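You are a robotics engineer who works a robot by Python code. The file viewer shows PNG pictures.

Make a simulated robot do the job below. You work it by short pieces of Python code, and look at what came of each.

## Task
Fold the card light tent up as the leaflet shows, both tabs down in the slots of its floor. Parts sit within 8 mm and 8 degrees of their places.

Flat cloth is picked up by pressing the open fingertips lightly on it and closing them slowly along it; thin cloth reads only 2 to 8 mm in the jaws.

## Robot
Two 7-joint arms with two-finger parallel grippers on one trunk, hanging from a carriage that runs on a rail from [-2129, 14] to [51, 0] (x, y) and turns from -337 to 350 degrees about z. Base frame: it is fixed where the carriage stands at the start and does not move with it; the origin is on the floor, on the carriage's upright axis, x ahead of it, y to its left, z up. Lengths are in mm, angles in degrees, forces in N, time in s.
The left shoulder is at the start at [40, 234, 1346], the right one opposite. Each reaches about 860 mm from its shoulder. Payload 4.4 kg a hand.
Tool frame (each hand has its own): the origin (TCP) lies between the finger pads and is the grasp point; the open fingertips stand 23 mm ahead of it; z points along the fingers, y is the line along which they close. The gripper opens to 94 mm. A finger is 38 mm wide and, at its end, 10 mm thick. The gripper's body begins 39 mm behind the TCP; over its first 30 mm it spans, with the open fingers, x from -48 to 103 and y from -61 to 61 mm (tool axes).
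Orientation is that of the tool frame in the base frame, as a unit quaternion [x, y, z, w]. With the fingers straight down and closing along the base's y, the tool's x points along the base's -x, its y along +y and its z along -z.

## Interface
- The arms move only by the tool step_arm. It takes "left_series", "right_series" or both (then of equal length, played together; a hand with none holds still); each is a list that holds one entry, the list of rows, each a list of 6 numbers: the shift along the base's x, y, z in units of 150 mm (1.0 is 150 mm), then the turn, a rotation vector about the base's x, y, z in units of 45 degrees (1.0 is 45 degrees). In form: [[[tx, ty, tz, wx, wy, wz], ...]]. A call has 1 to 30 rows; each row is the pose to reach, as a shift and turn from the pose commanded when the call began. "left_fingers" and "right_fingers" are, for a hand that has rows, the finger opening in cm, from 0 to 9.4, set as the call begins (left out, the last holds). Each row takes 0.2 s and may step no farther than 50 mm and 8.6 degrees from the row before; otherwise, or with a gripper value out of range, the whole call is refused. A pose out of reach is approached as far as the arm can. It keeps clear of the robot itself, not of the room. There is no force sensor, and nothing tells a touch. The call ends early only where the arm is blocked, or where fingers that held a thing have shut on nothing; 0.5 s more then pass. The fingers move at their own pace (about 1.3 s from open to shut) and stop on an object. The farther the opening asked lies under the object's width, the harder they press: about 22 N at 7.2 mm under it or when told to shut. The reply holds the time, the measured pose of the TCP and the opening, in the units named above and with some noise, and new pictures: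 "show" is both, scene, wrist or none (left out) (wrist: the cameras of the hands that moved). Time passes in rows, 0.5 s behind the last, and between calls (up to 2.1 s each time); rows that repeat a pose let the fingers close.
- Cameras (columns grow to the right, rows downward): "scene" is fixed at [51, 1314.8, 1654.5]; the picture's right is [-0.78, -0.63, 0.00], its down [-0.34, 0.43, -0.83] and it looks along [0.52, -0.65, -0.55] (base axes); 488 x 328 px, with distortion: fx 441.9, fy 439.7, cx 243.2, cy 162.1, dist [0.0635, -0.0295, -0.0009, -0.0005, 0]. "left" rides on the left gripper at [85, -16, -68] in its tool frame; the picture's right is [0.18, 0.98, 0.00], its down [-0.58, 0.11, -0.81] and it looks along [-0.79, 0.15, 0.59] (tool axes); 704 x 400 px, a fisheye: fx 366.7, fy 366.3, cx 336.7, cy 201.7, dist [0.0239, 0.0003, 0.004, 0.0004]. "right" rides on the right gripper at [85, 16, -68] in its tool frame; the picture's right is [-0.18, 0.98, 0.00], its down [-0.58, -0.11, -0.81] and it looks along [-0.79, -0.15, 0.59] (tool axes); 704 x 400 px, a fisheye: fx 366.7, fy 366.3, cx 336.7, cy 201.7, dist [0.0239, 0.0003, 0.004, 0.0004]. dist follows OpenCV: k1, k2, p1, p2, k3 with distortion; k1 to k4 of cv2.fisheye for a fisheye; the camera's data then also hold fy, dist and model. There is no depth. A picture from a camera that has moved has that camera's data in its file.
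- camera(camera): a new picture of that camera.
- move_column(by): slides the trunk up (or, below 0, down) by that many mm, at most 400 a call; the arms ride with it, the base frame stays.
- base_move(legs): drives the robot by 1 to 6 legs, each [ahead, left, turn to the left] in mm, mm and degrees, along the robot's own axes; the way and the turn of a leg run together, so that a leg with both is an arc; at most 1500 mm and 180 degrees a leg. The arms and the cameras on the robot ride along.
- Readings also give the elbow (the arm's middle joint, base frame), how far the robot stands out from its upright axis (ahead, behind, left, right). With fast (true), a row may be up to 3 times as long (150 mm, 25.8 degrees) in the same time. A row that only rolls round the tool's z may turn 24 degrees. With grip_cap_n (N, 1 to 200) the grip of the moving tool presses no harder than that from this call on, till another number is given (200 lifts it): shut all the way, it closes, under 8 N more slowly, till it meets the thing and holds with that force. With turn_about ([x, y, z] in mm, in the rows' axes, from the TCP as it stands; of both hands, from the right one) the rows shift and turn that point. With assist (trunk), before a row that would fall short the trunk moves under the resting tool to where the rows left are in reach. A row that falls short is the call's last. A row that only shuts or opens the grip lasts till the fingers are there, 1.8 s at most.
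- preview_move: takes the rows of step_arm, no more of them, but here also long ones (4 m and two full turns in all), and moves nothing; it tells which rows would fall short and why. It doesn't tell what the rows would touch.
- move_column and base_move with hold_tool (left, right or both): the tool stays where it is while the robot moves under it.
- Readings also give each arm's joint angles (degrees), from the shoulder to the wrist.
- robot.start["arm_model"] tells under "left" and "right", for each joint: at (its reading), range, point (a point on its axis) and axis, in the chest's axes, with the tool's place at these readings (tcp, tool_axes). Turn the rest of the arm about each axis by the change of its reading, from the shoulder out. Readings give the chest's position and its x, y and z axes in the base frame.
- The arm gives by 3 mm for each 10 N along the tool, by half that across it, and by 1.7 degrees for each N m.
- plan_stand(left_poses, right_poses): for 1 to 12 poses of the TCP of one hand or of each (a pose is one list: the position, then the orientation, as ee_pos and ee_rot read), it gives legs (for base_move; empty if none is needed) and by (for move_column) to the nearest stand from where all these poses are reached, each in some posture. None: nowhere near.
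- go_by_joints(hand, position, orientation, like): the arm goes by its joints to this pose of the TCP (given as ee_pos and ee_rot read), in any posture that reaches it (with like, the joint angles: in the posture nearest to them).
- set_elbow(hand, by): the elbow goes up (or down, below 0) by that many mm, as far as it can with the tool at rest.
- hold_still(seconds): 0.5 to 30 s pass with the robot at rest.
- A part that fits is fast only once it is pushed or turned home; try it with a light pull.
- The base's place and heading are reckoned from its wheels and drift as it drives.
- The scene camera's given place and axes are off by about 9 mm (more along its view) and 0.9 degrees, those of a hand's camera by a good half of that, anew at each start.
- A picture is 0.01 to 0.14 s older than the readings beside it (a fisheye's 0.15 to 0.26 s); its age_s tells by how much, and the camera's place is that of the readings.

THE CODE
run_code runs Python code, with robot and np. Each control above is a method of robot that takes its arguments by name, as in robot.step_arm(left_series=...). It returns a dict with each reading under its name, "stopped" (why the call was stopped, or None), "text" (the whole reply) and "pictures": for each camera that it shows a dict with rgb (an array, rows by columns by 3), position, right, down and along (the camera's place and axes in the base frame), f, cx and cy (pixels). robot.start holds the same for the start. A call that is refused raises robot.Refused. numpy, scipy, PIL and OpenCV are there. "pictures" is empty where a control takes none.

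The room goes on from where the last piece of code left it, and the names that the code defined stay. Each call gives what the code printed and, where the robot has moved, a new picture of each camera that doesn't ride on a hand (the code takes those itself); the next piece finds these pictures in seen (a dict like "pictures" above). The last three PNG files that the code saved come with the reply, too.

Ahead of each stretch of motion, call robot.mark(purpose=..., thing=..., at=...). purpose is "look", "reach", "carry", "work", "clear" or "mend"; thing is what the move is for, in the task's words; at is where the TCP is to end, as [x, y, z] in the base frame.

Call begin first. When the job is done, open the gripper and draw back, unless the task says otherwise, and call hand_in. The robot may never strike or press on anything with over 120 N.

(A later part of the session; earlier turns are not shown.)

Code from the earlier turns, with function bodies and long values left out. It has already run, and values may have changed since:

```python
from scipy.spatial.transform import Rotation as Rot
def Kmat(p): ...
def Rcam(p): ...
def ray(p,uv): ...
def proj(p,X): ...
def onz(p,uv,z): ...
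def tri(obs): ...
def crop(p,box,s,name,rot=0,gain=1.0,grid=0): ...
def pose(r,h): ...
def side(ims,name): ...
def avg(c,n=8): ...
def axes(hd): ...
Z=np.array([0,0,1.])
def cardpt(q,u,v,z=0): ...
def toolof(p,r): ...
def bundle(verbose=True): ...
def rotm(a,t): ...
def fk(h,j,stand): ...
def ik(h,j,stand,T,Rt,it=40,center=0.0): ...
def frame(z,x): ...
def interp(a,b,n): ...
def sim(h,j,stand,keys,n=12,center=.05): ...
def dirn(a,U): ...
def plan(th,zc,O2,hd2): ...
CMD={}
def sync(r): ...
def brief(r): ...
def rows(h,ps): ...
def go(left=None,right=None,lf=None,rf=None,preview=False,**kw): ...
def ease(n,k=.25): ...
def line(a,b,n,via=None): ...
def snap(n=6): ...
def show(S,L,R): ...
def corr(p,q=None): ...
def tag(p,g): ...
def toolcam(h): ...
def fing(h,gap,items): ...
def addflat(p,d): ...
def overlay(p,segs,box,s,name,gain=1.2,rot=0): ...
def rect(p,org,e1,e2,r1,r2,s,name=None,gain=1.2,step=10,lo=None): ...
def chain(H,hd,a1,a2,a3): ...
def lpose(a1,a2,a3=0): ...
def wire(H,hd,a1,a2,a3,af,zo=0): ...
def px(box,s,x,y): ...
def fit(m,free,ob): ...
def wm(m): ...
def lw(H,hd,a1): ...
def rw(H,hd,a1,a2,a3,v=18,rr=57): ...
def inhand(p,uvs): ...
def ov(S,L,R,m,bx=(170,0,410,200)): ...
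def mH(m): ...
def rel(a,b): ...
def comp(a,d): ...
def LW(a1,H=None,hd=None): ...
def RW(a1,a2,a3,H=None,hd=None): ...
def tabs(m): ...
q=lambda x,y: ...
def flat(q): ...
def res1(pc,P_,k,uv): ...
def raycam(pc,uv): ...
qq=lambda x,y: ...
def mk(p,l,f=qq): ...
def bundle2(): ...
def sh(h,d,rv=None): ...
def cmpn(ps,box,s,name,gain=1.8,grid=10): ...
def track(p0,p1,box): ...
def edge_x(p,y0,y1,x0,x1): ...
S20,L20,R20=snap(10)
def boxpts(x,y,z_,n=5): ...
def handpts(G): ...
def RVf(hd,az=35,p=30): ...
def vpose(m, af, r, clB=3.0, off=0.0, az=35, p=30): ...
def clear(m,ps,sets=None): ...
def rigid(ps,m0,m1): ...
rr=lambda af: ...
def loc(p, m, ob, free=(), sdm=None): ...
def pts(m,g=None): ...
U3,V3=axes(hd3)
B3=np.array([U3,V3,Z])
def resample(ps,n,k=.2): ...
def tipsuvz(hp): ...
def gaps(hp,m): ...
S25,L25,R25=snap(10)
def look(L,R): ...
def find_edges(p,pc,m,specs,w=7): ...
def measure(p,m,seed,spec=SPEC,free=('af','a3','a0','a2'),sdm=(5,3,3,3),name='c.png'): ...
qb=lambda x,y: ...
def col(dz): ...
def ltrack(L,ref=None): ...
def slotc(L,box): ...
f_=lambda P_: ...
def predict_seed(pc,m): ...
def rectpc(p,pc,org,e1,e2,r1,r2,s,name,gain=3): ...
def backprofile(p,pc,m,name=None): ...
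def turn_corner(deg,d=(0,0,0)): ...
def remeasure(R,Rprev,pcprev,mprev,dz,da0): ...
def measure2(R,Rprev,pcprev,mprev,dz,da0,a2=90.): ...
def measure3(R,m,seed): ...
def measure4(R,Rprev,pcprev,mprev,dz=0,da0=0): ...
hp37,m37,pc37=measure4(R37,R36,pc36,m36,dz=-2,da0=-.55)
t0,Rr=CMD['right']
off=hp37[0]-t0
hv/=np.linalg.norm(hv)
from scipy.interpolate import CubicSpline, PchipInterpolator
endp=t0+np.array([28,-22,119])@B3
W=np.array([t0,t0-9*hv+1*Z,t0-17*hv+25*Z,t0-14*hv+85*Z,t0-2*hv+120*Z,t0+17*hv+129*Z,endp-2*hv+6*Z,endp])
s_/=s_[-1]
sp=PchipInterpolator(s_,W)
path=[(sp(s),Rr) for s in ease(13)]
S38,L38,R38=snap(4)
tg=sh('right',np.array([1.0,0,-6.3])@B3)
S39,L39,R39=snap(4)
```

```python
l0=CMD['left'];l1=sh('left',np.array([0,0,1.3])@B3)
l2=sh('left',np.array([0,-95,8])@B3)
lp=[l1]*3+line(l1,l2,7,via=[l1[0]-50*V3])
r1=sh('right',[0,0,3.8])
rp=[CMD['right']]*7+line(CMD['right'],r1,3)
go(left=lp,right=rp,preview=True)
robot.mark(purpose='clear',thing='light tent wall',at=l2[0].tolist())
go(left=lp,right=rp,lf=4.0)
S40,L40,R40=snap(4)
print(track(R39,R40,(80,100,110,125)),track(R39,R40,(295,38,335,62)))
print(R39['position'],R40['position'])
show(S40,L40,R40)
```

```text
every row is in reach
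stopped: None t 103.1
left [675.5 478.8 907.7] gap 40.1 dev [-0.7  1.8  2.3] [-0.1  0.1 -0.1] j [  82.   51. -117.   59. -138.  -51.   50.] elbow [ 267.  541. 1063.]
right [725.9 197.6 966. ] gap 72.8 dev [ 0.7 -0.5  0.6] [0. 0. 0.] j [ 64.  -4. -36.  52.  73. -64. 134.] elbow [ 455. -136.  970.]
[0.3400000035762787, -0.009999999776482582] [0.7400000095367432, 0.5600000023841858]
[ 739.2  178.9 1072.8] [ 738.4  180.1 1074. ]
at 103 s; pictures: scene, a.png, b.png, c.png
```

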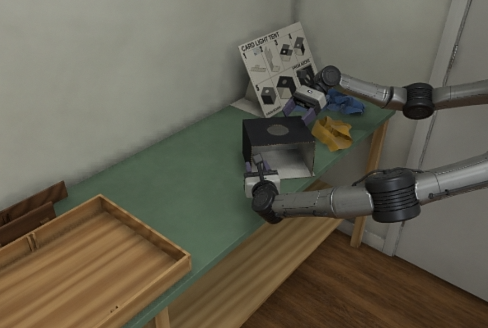

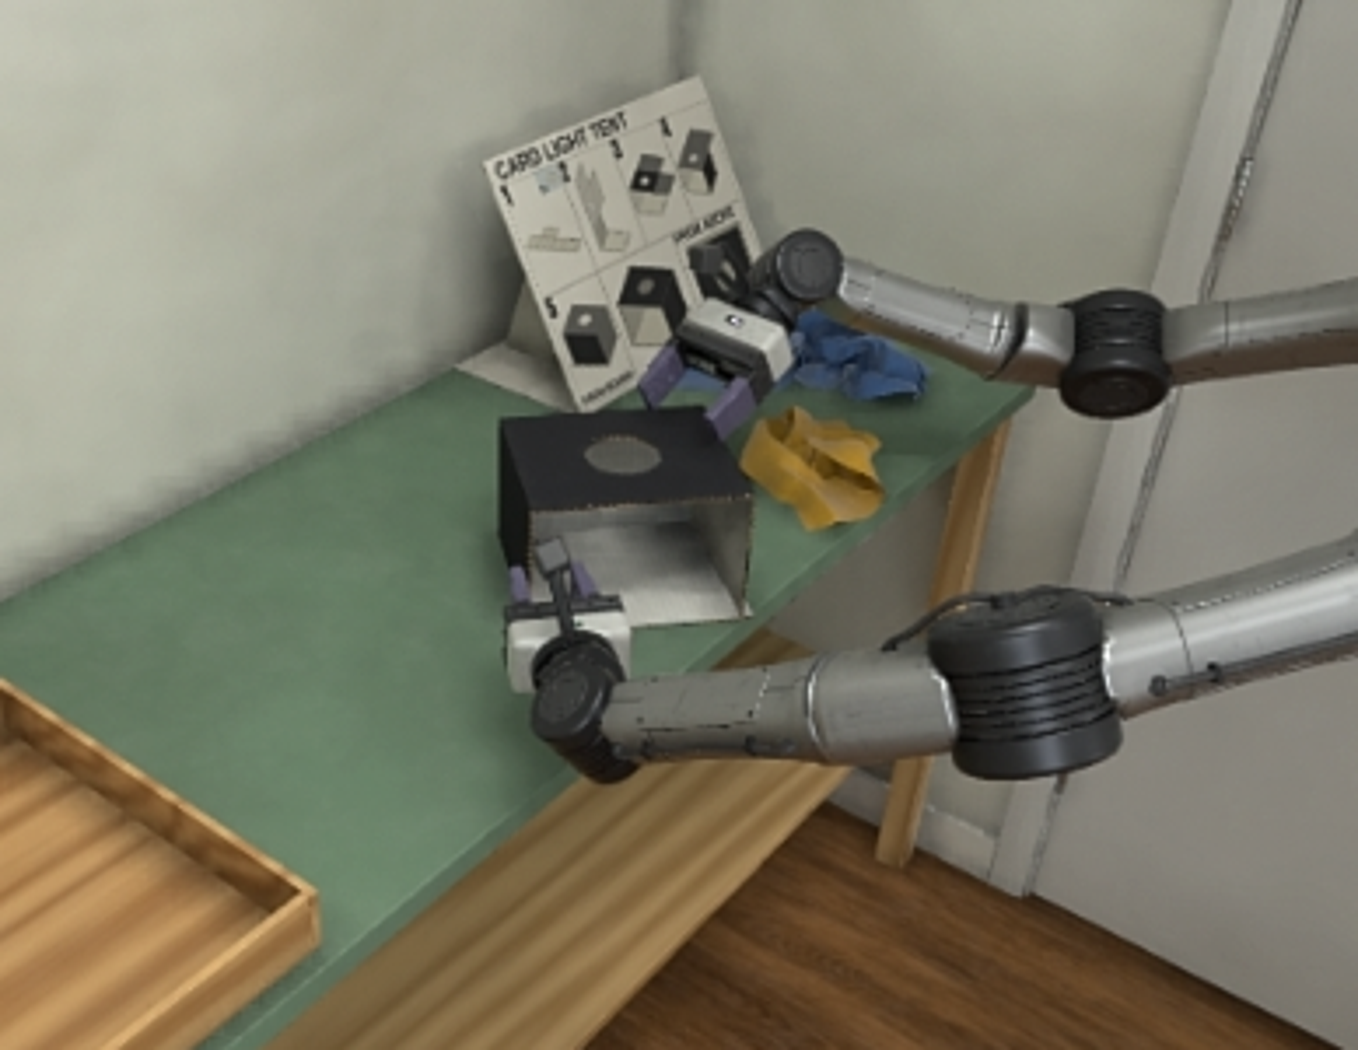

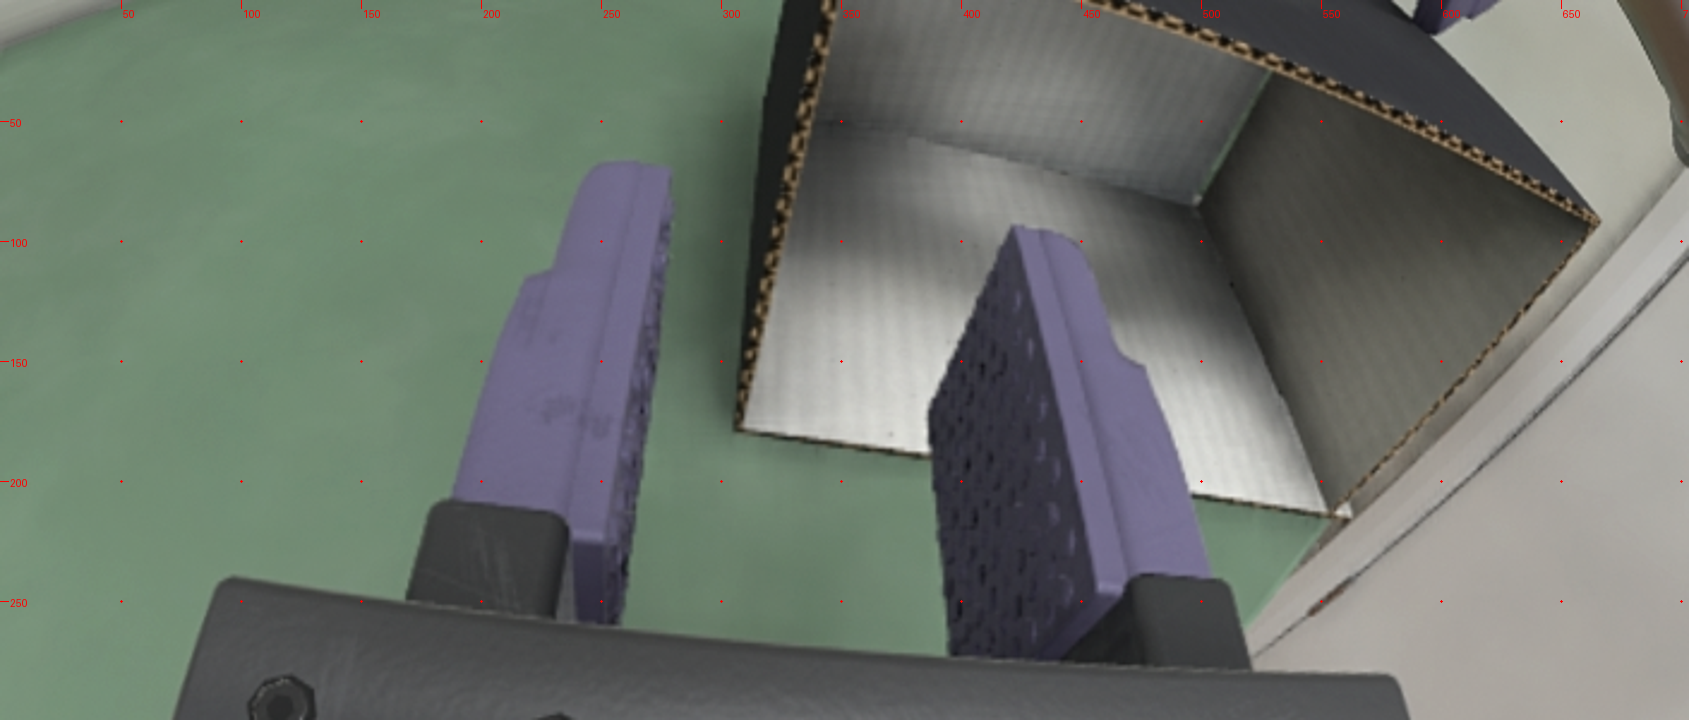

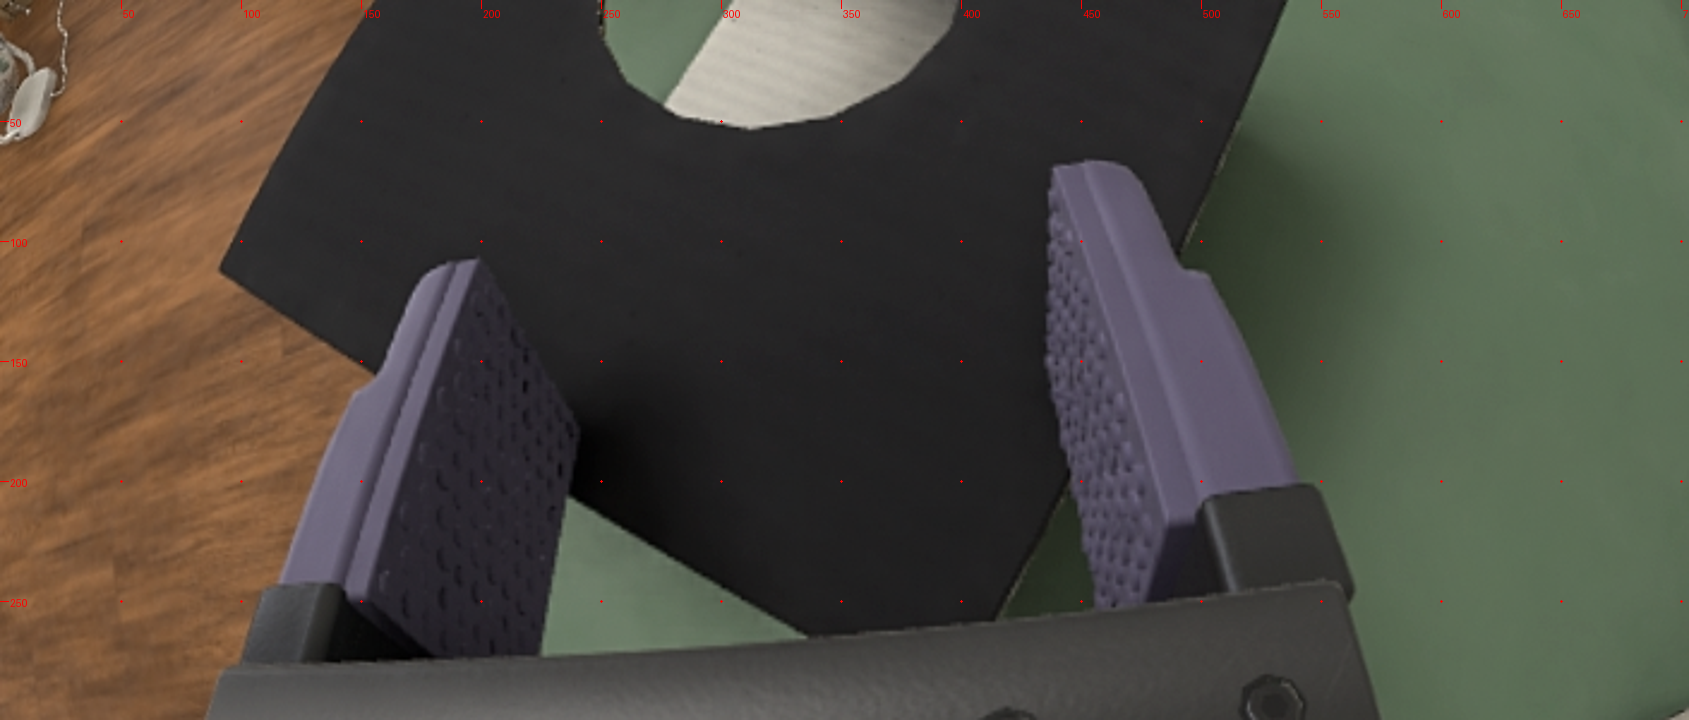

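```python
r1=sh('right',[0,0,2.6])
rend=sh('right',-70*hv+np.array([-15,0,75]))
robot.mark(purpose='clear',thing='light tent roof',at=rend[0].tolist())
go(right=line(CMD['right'],r1,3))
L41=avg('left',4);R41=avg('right',3)
def rel(La,Lb):
    a=np.array(track(La,Lb,(640,72,672,104)));b=np.array(track(La,Lb,(497,198,545,222)));c=np.array(track(La,Lb,(300,165,340,190)));d=np.array(track(La,Lb,(510,14,550,44)))
    print('roof corner',a,'floor edge',b,'H',c,'roof mid',d);return a,b,c,d
a,b,c,d=rel(L40,L41)
print(track(R40,R41,(80,100,110,125)),track(R40,R41,(295,38,335,62)))
cmpn([L40,L41],(365,45,575,230),4,'a.png',gain=1.8)
```

```text
stopped: None t 103.8
left [675.1 477.4 906.4] gap 40.1 dev [-1.1  0.4  1. ] [-0.1  0.1  0. ] j [  82.   51. -117.   59. -138.  -51.   50.] elbow [ 267.  541. 1063.]
right [726.2 196.7 967.8] gap 72.8 dev [ 1.  -1.4 -0.2] [-0.1  0.1 -0. ] j [ 64.  -4. -36.  52.  73. -64. 134.] elbow [ 455. -134.  971.]
roof corner [-1.2 -1.3] floor edge [-0.8 -1.4] H [ 0.4 -1.2] roof mid [-0.9 -0.9]
[0.6200000047683716, 0.6200000047683716] [-0.6399999856948853, 1.0199999809265137]
at 104 s; pictures: scene, a.png
```

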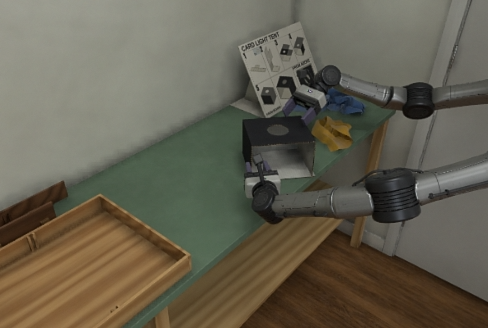

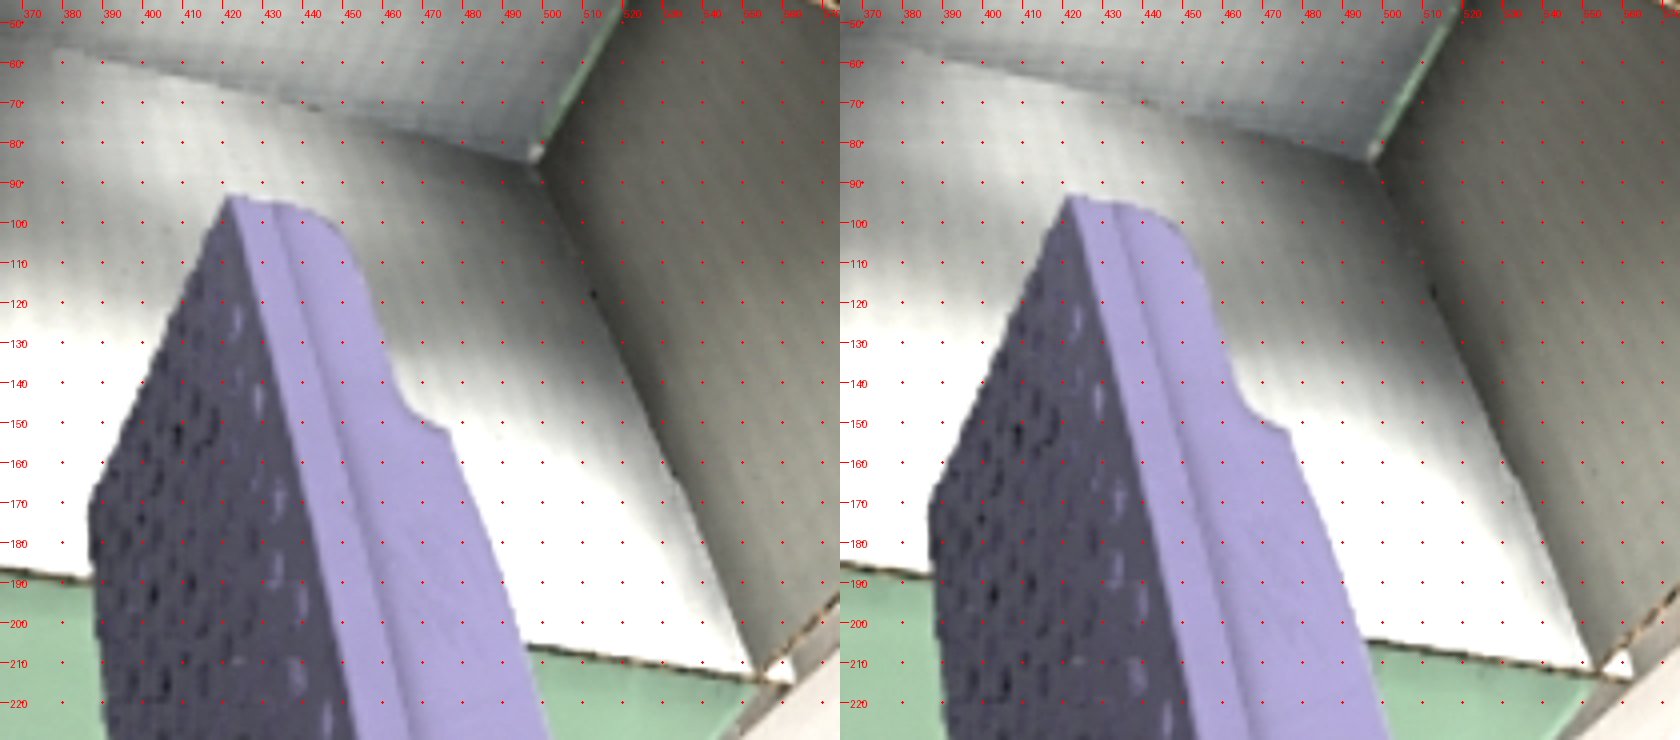

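```python
r0=CMD['right'];r1=sh('right',[0,0,2.0])
rend=sh('right',-70*hv+np.array([-15,0,85]))
lend=sh('left',np.array([0,-45,10])@B3)
rp=[r1]+line(r1,rend,8,via=[r1[0]+45*Z])
lp=line(CMD['left'],lend,9)
go(left=lp,right=rp,preview=True)
robot.mark(purpose='clear',thing='light tent',at=rend[0].tolist())
go(left=lp,right=rp,lf=8.0)
S42,L42,R42=snap(6)
show(S42,L42,R42)
```

```text
every row is in reach
stopped: None t 106.1
left [642.2 508.2 916.2] gap 80.2 dev [-0.   1.6  0.8] [-0.2  0.1 -0.1] j [  84.   57. -118.   63. -140.  -52.   50.] elbow [ 239.  562. 1076.]
right [ 702.2  127.9 1054.1] gap 72.8 dev [ 0.4 -0.7  1.1] [-0.1  0.1 -0. ] j [ 64.   5. -34.  72.  74. -73. 148.] elbow [ 467. -196.  974.]
at 106 s; pictures: scene, a.png, b.png, c.png
```

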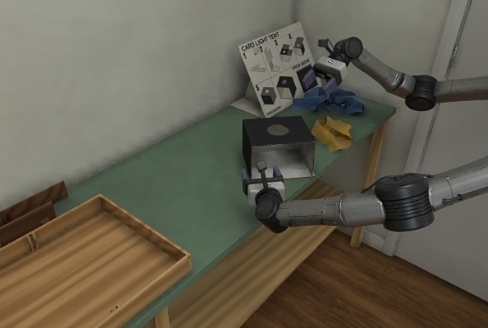

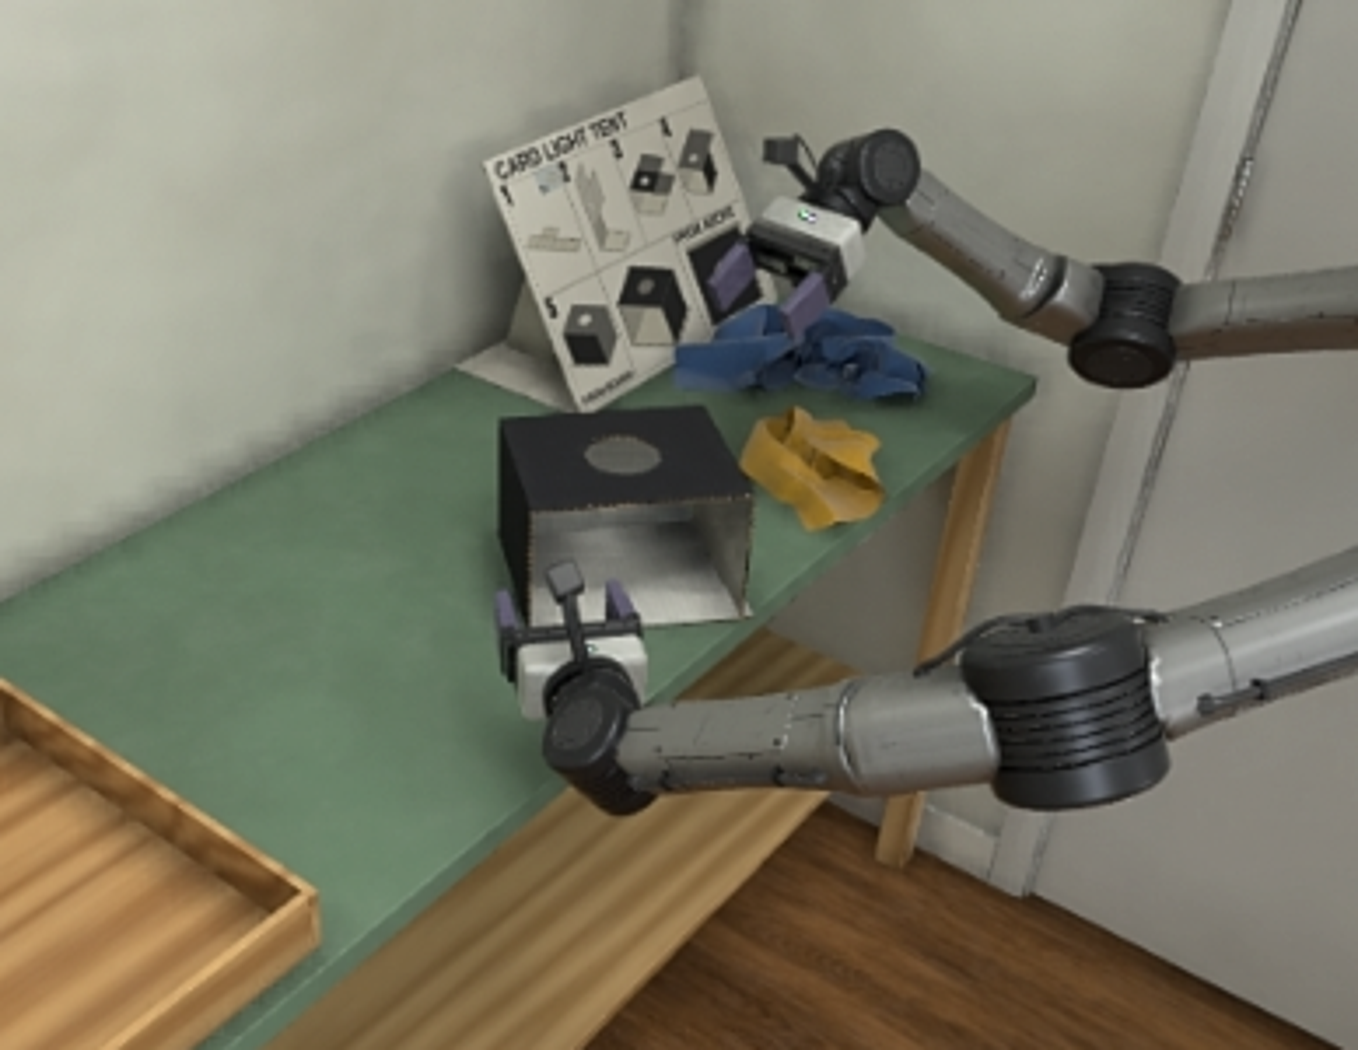

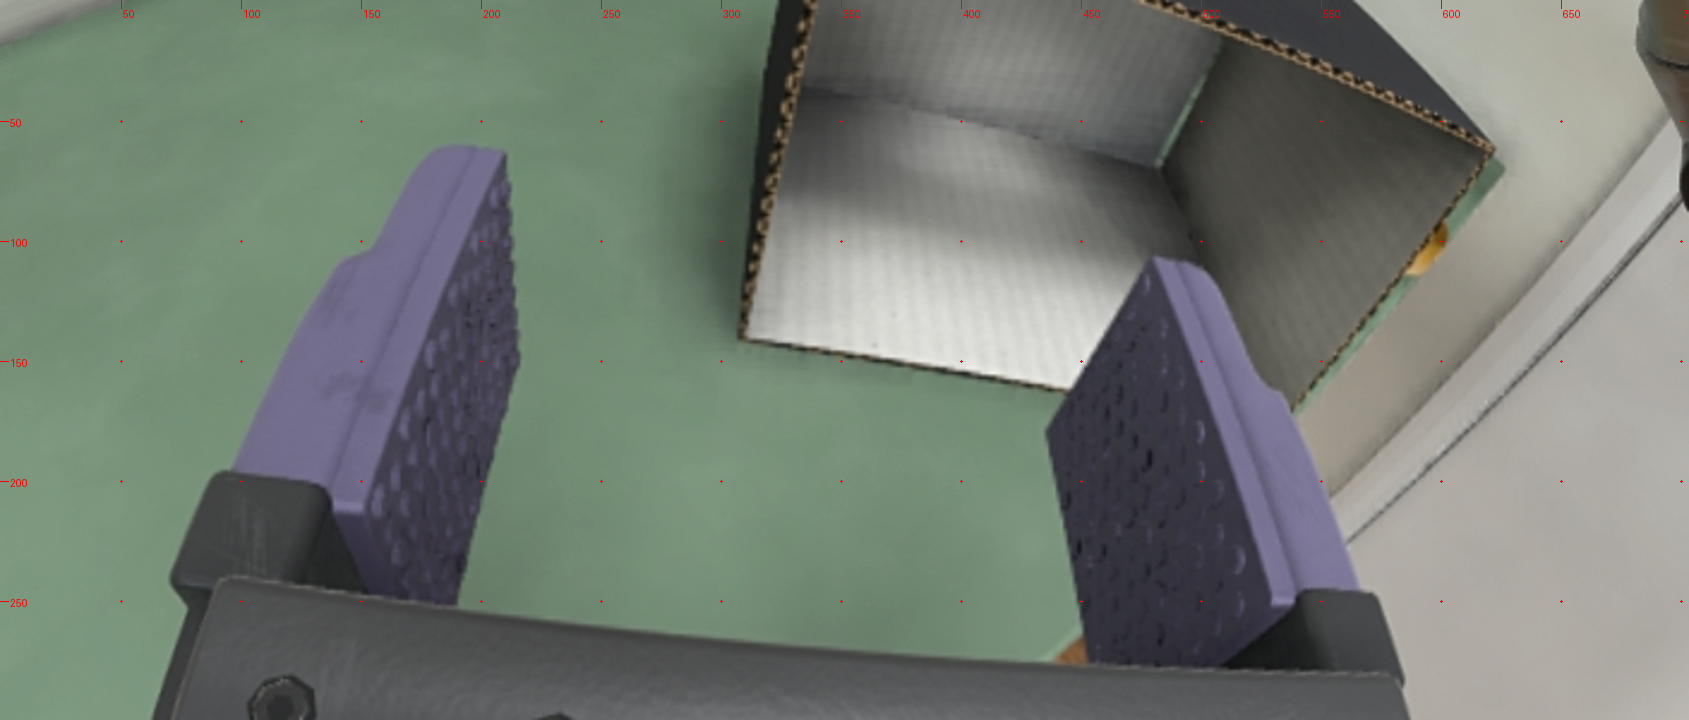

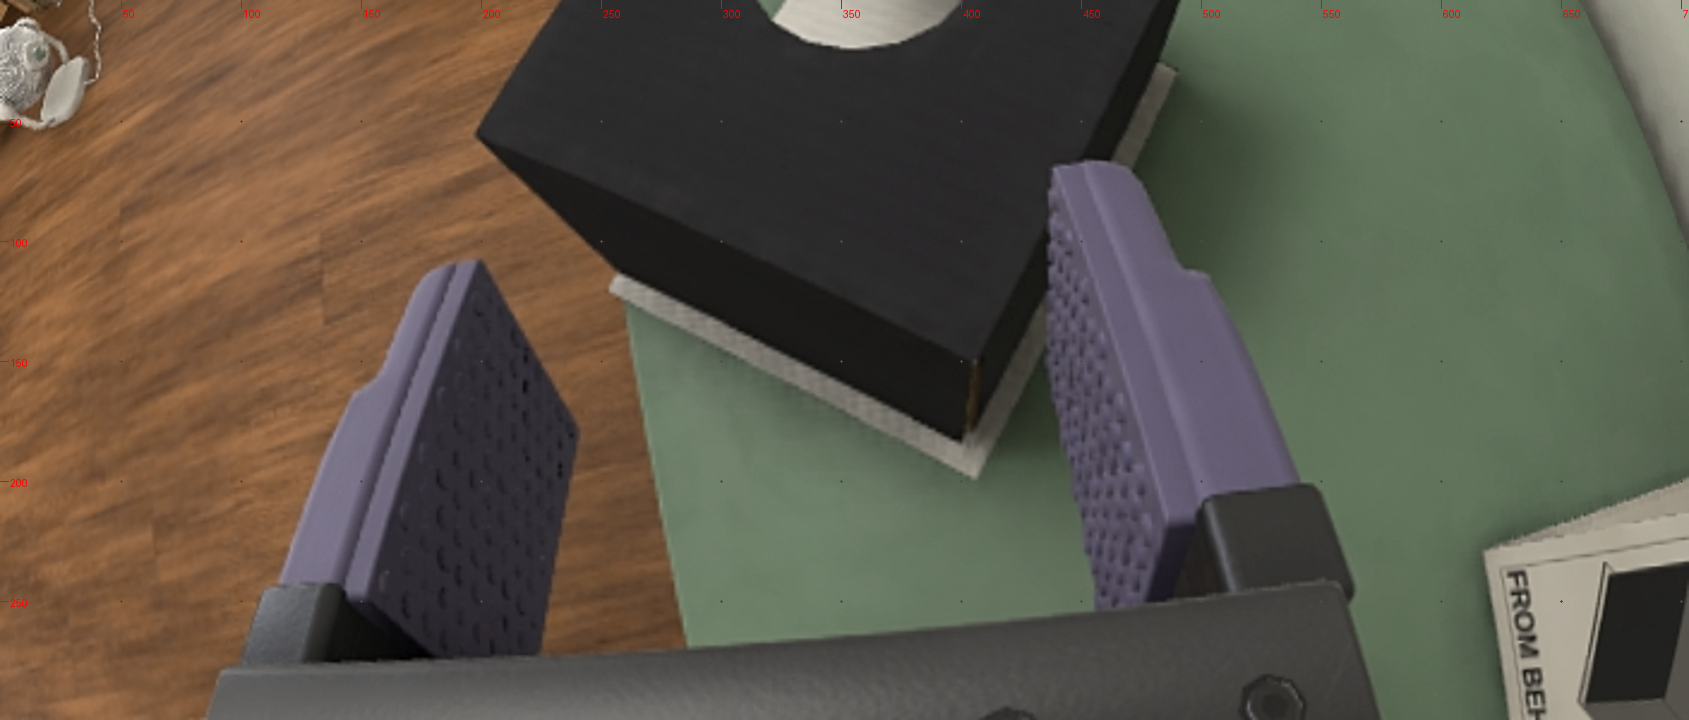

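```python
robot.hold_still(seconds=3)
S43,L43,R43=snap(6)
for nm,bx in dict(roof_front_right=(300,134,320,150),roof_front_left=(246,138,266,152),roof_back_left=(236,113,254,128),hole=(264,121,292,138)).items():
    print(nm,'pressed->now',track(S40,S43,bx),'3 s',track(S42,S43,bx))
print('L',track(L42,L43,(600,46,630,76)),track(L42,L43,(300,125,335,150)),track(L42,L43,(470,50,500,80)))
S0=robot.start['pictures']['scene']
cmpn([S0,S43],(0,0,488,328),1.8,'a.png',gain=1.3,grid=0)
crop(L43,(330,15,530,125),8,'b.png',gain=1.8)
crop(R43,(190,0,510,210),5,'c.png',gain=2.2)
```

```text
roof_front_right pressed->now [-0.019999999552965164, 0.14000000059604645] 3 s [0.019999999552965164, 0.0]
roof_front_left pressed->now [0.07000000029802322, -0.019999999552965164] 3 s [-0.029999999329447746, 0.009999999776482582]
roof_back_left pressed->now [-0.009999999776482582, 0.05000000074505806] 3 s [-0.019999999552965164, 0.009999999776482582]
hole pressed->now [-0.029999999329447746, -0.029999999329447746] 3 s [0.0, -0.009999999776482582]
L [0.15000000596046448, 0.4099999964237213] [0.27000001072883606, 0.47999998927116394] [0.2800000011920929, 0.20999999344348907]
at 109 s; pictures: scene, a.png, b.png, c.png
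```

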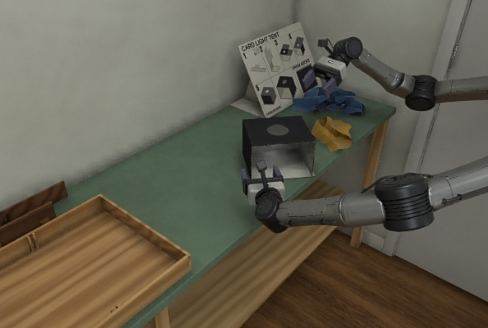

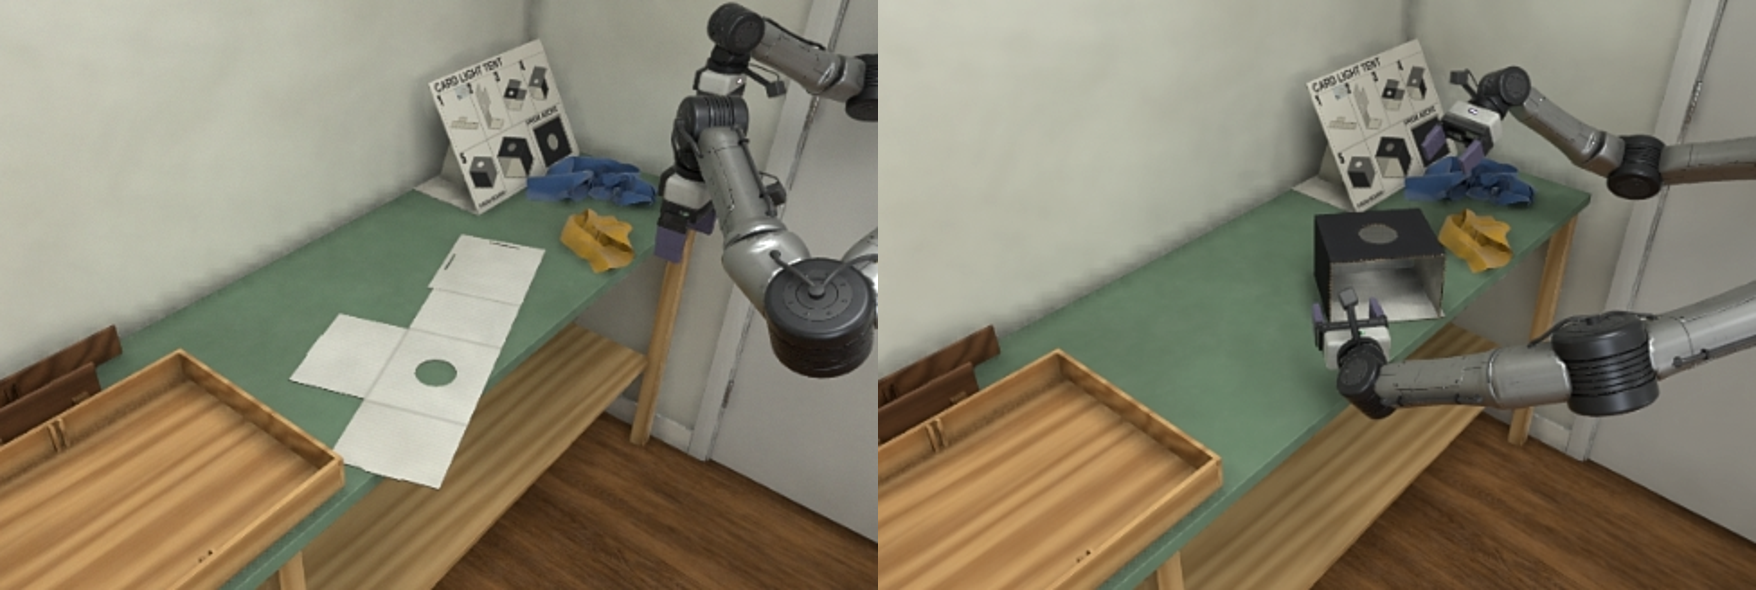

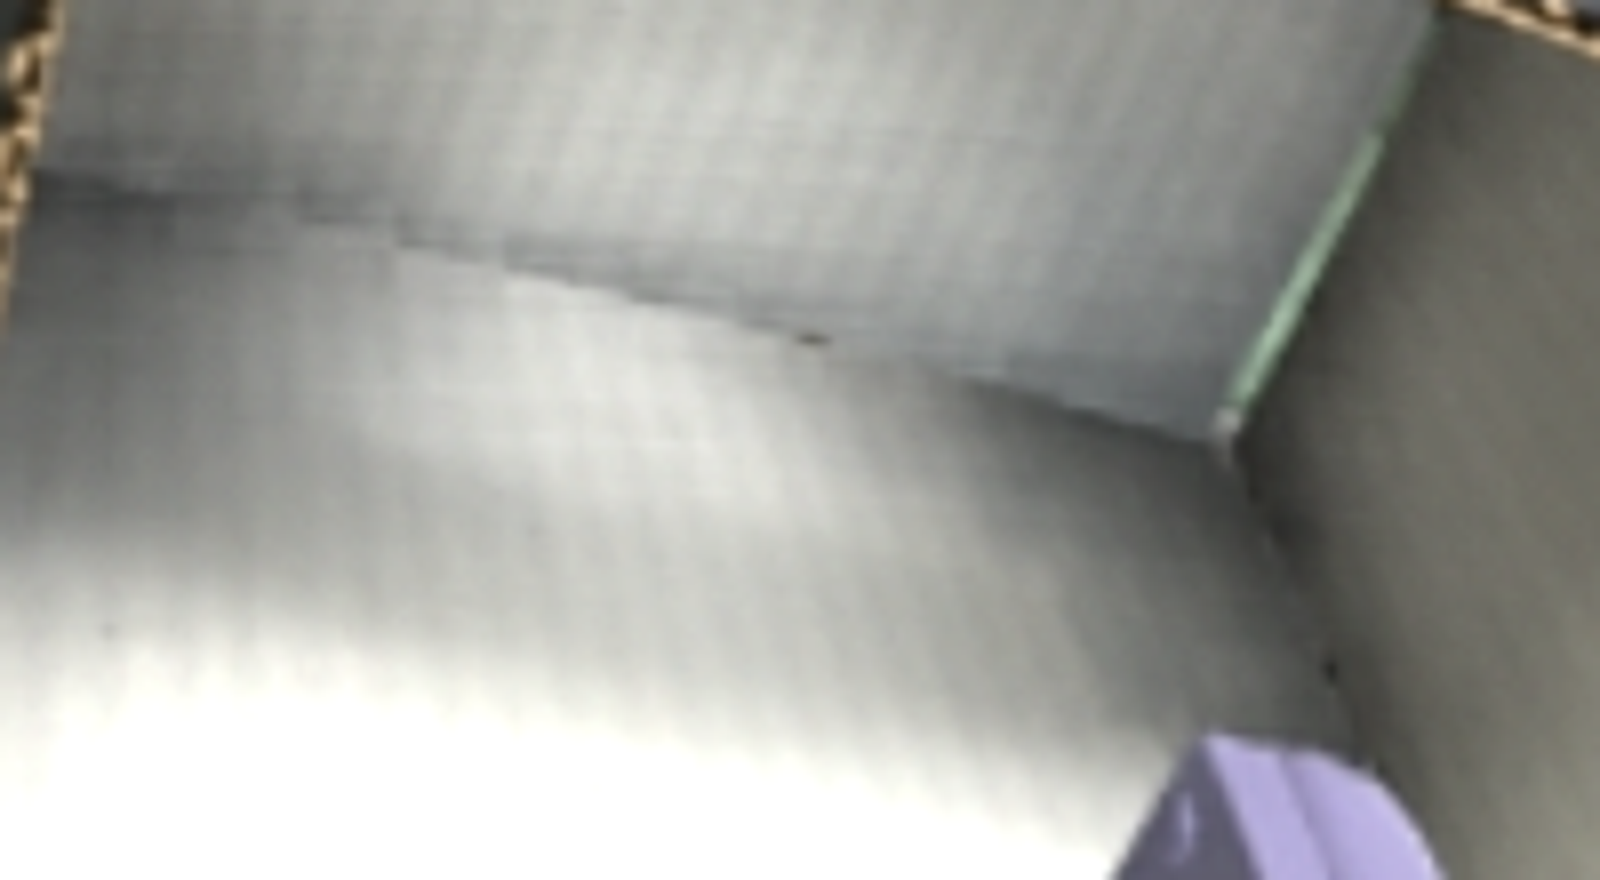

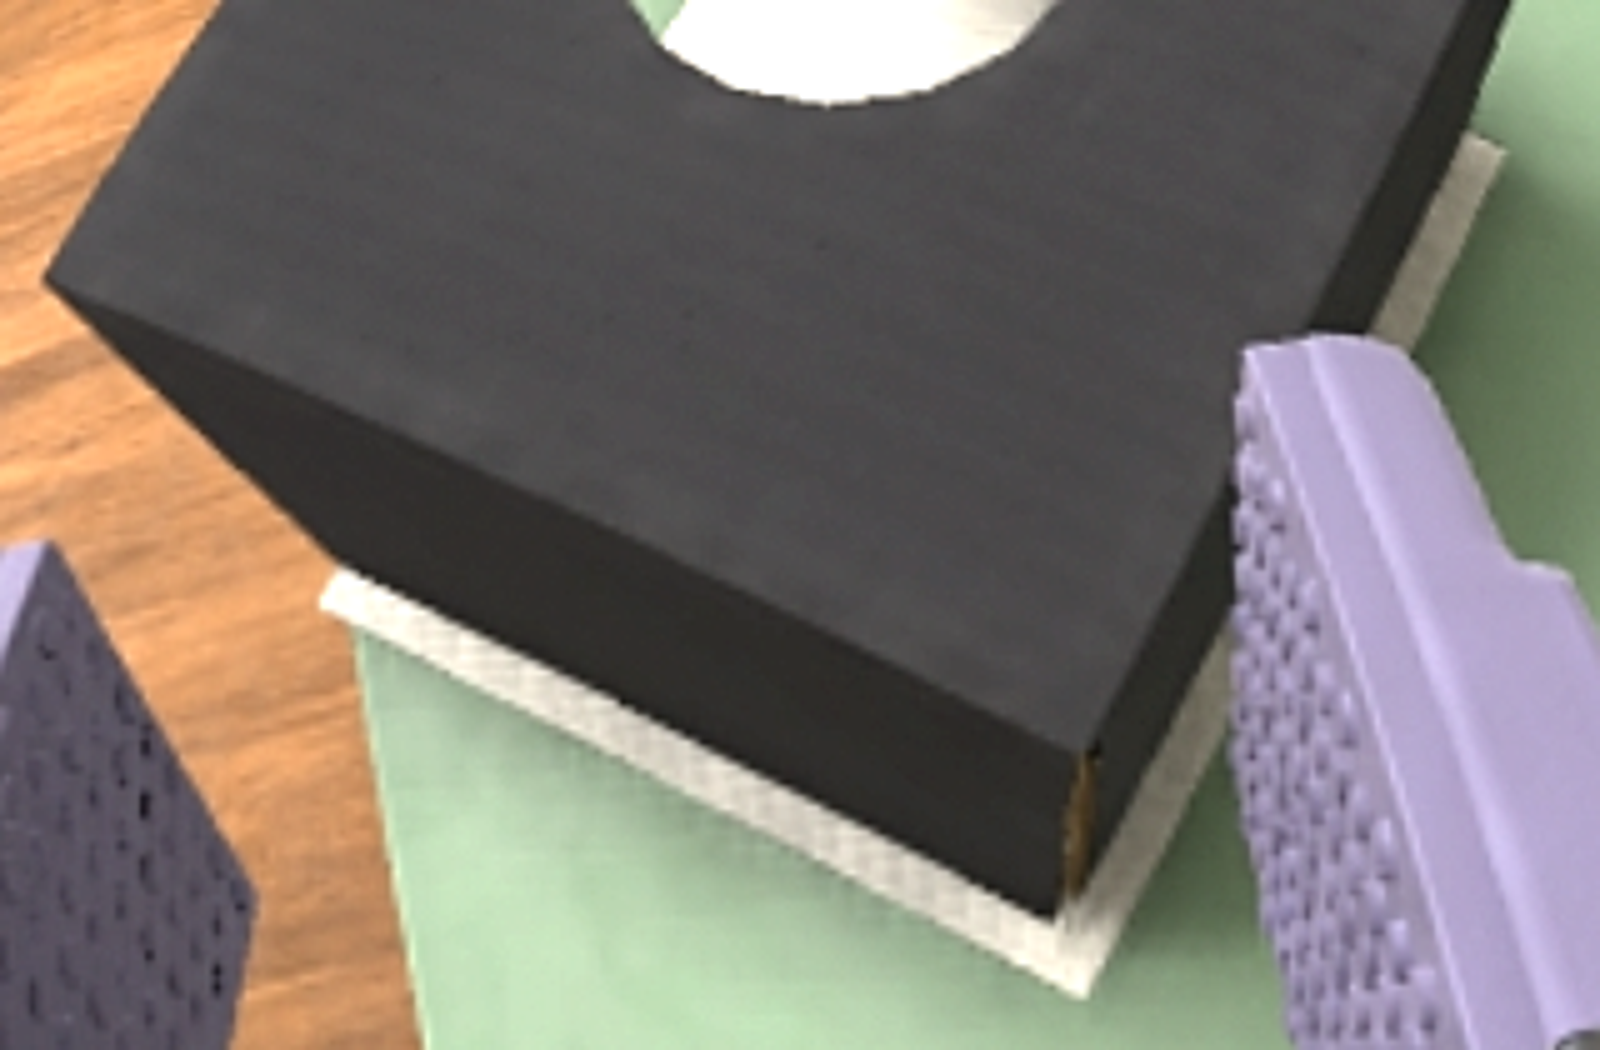

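Request:
hand_in()

```text
Handed in.
```

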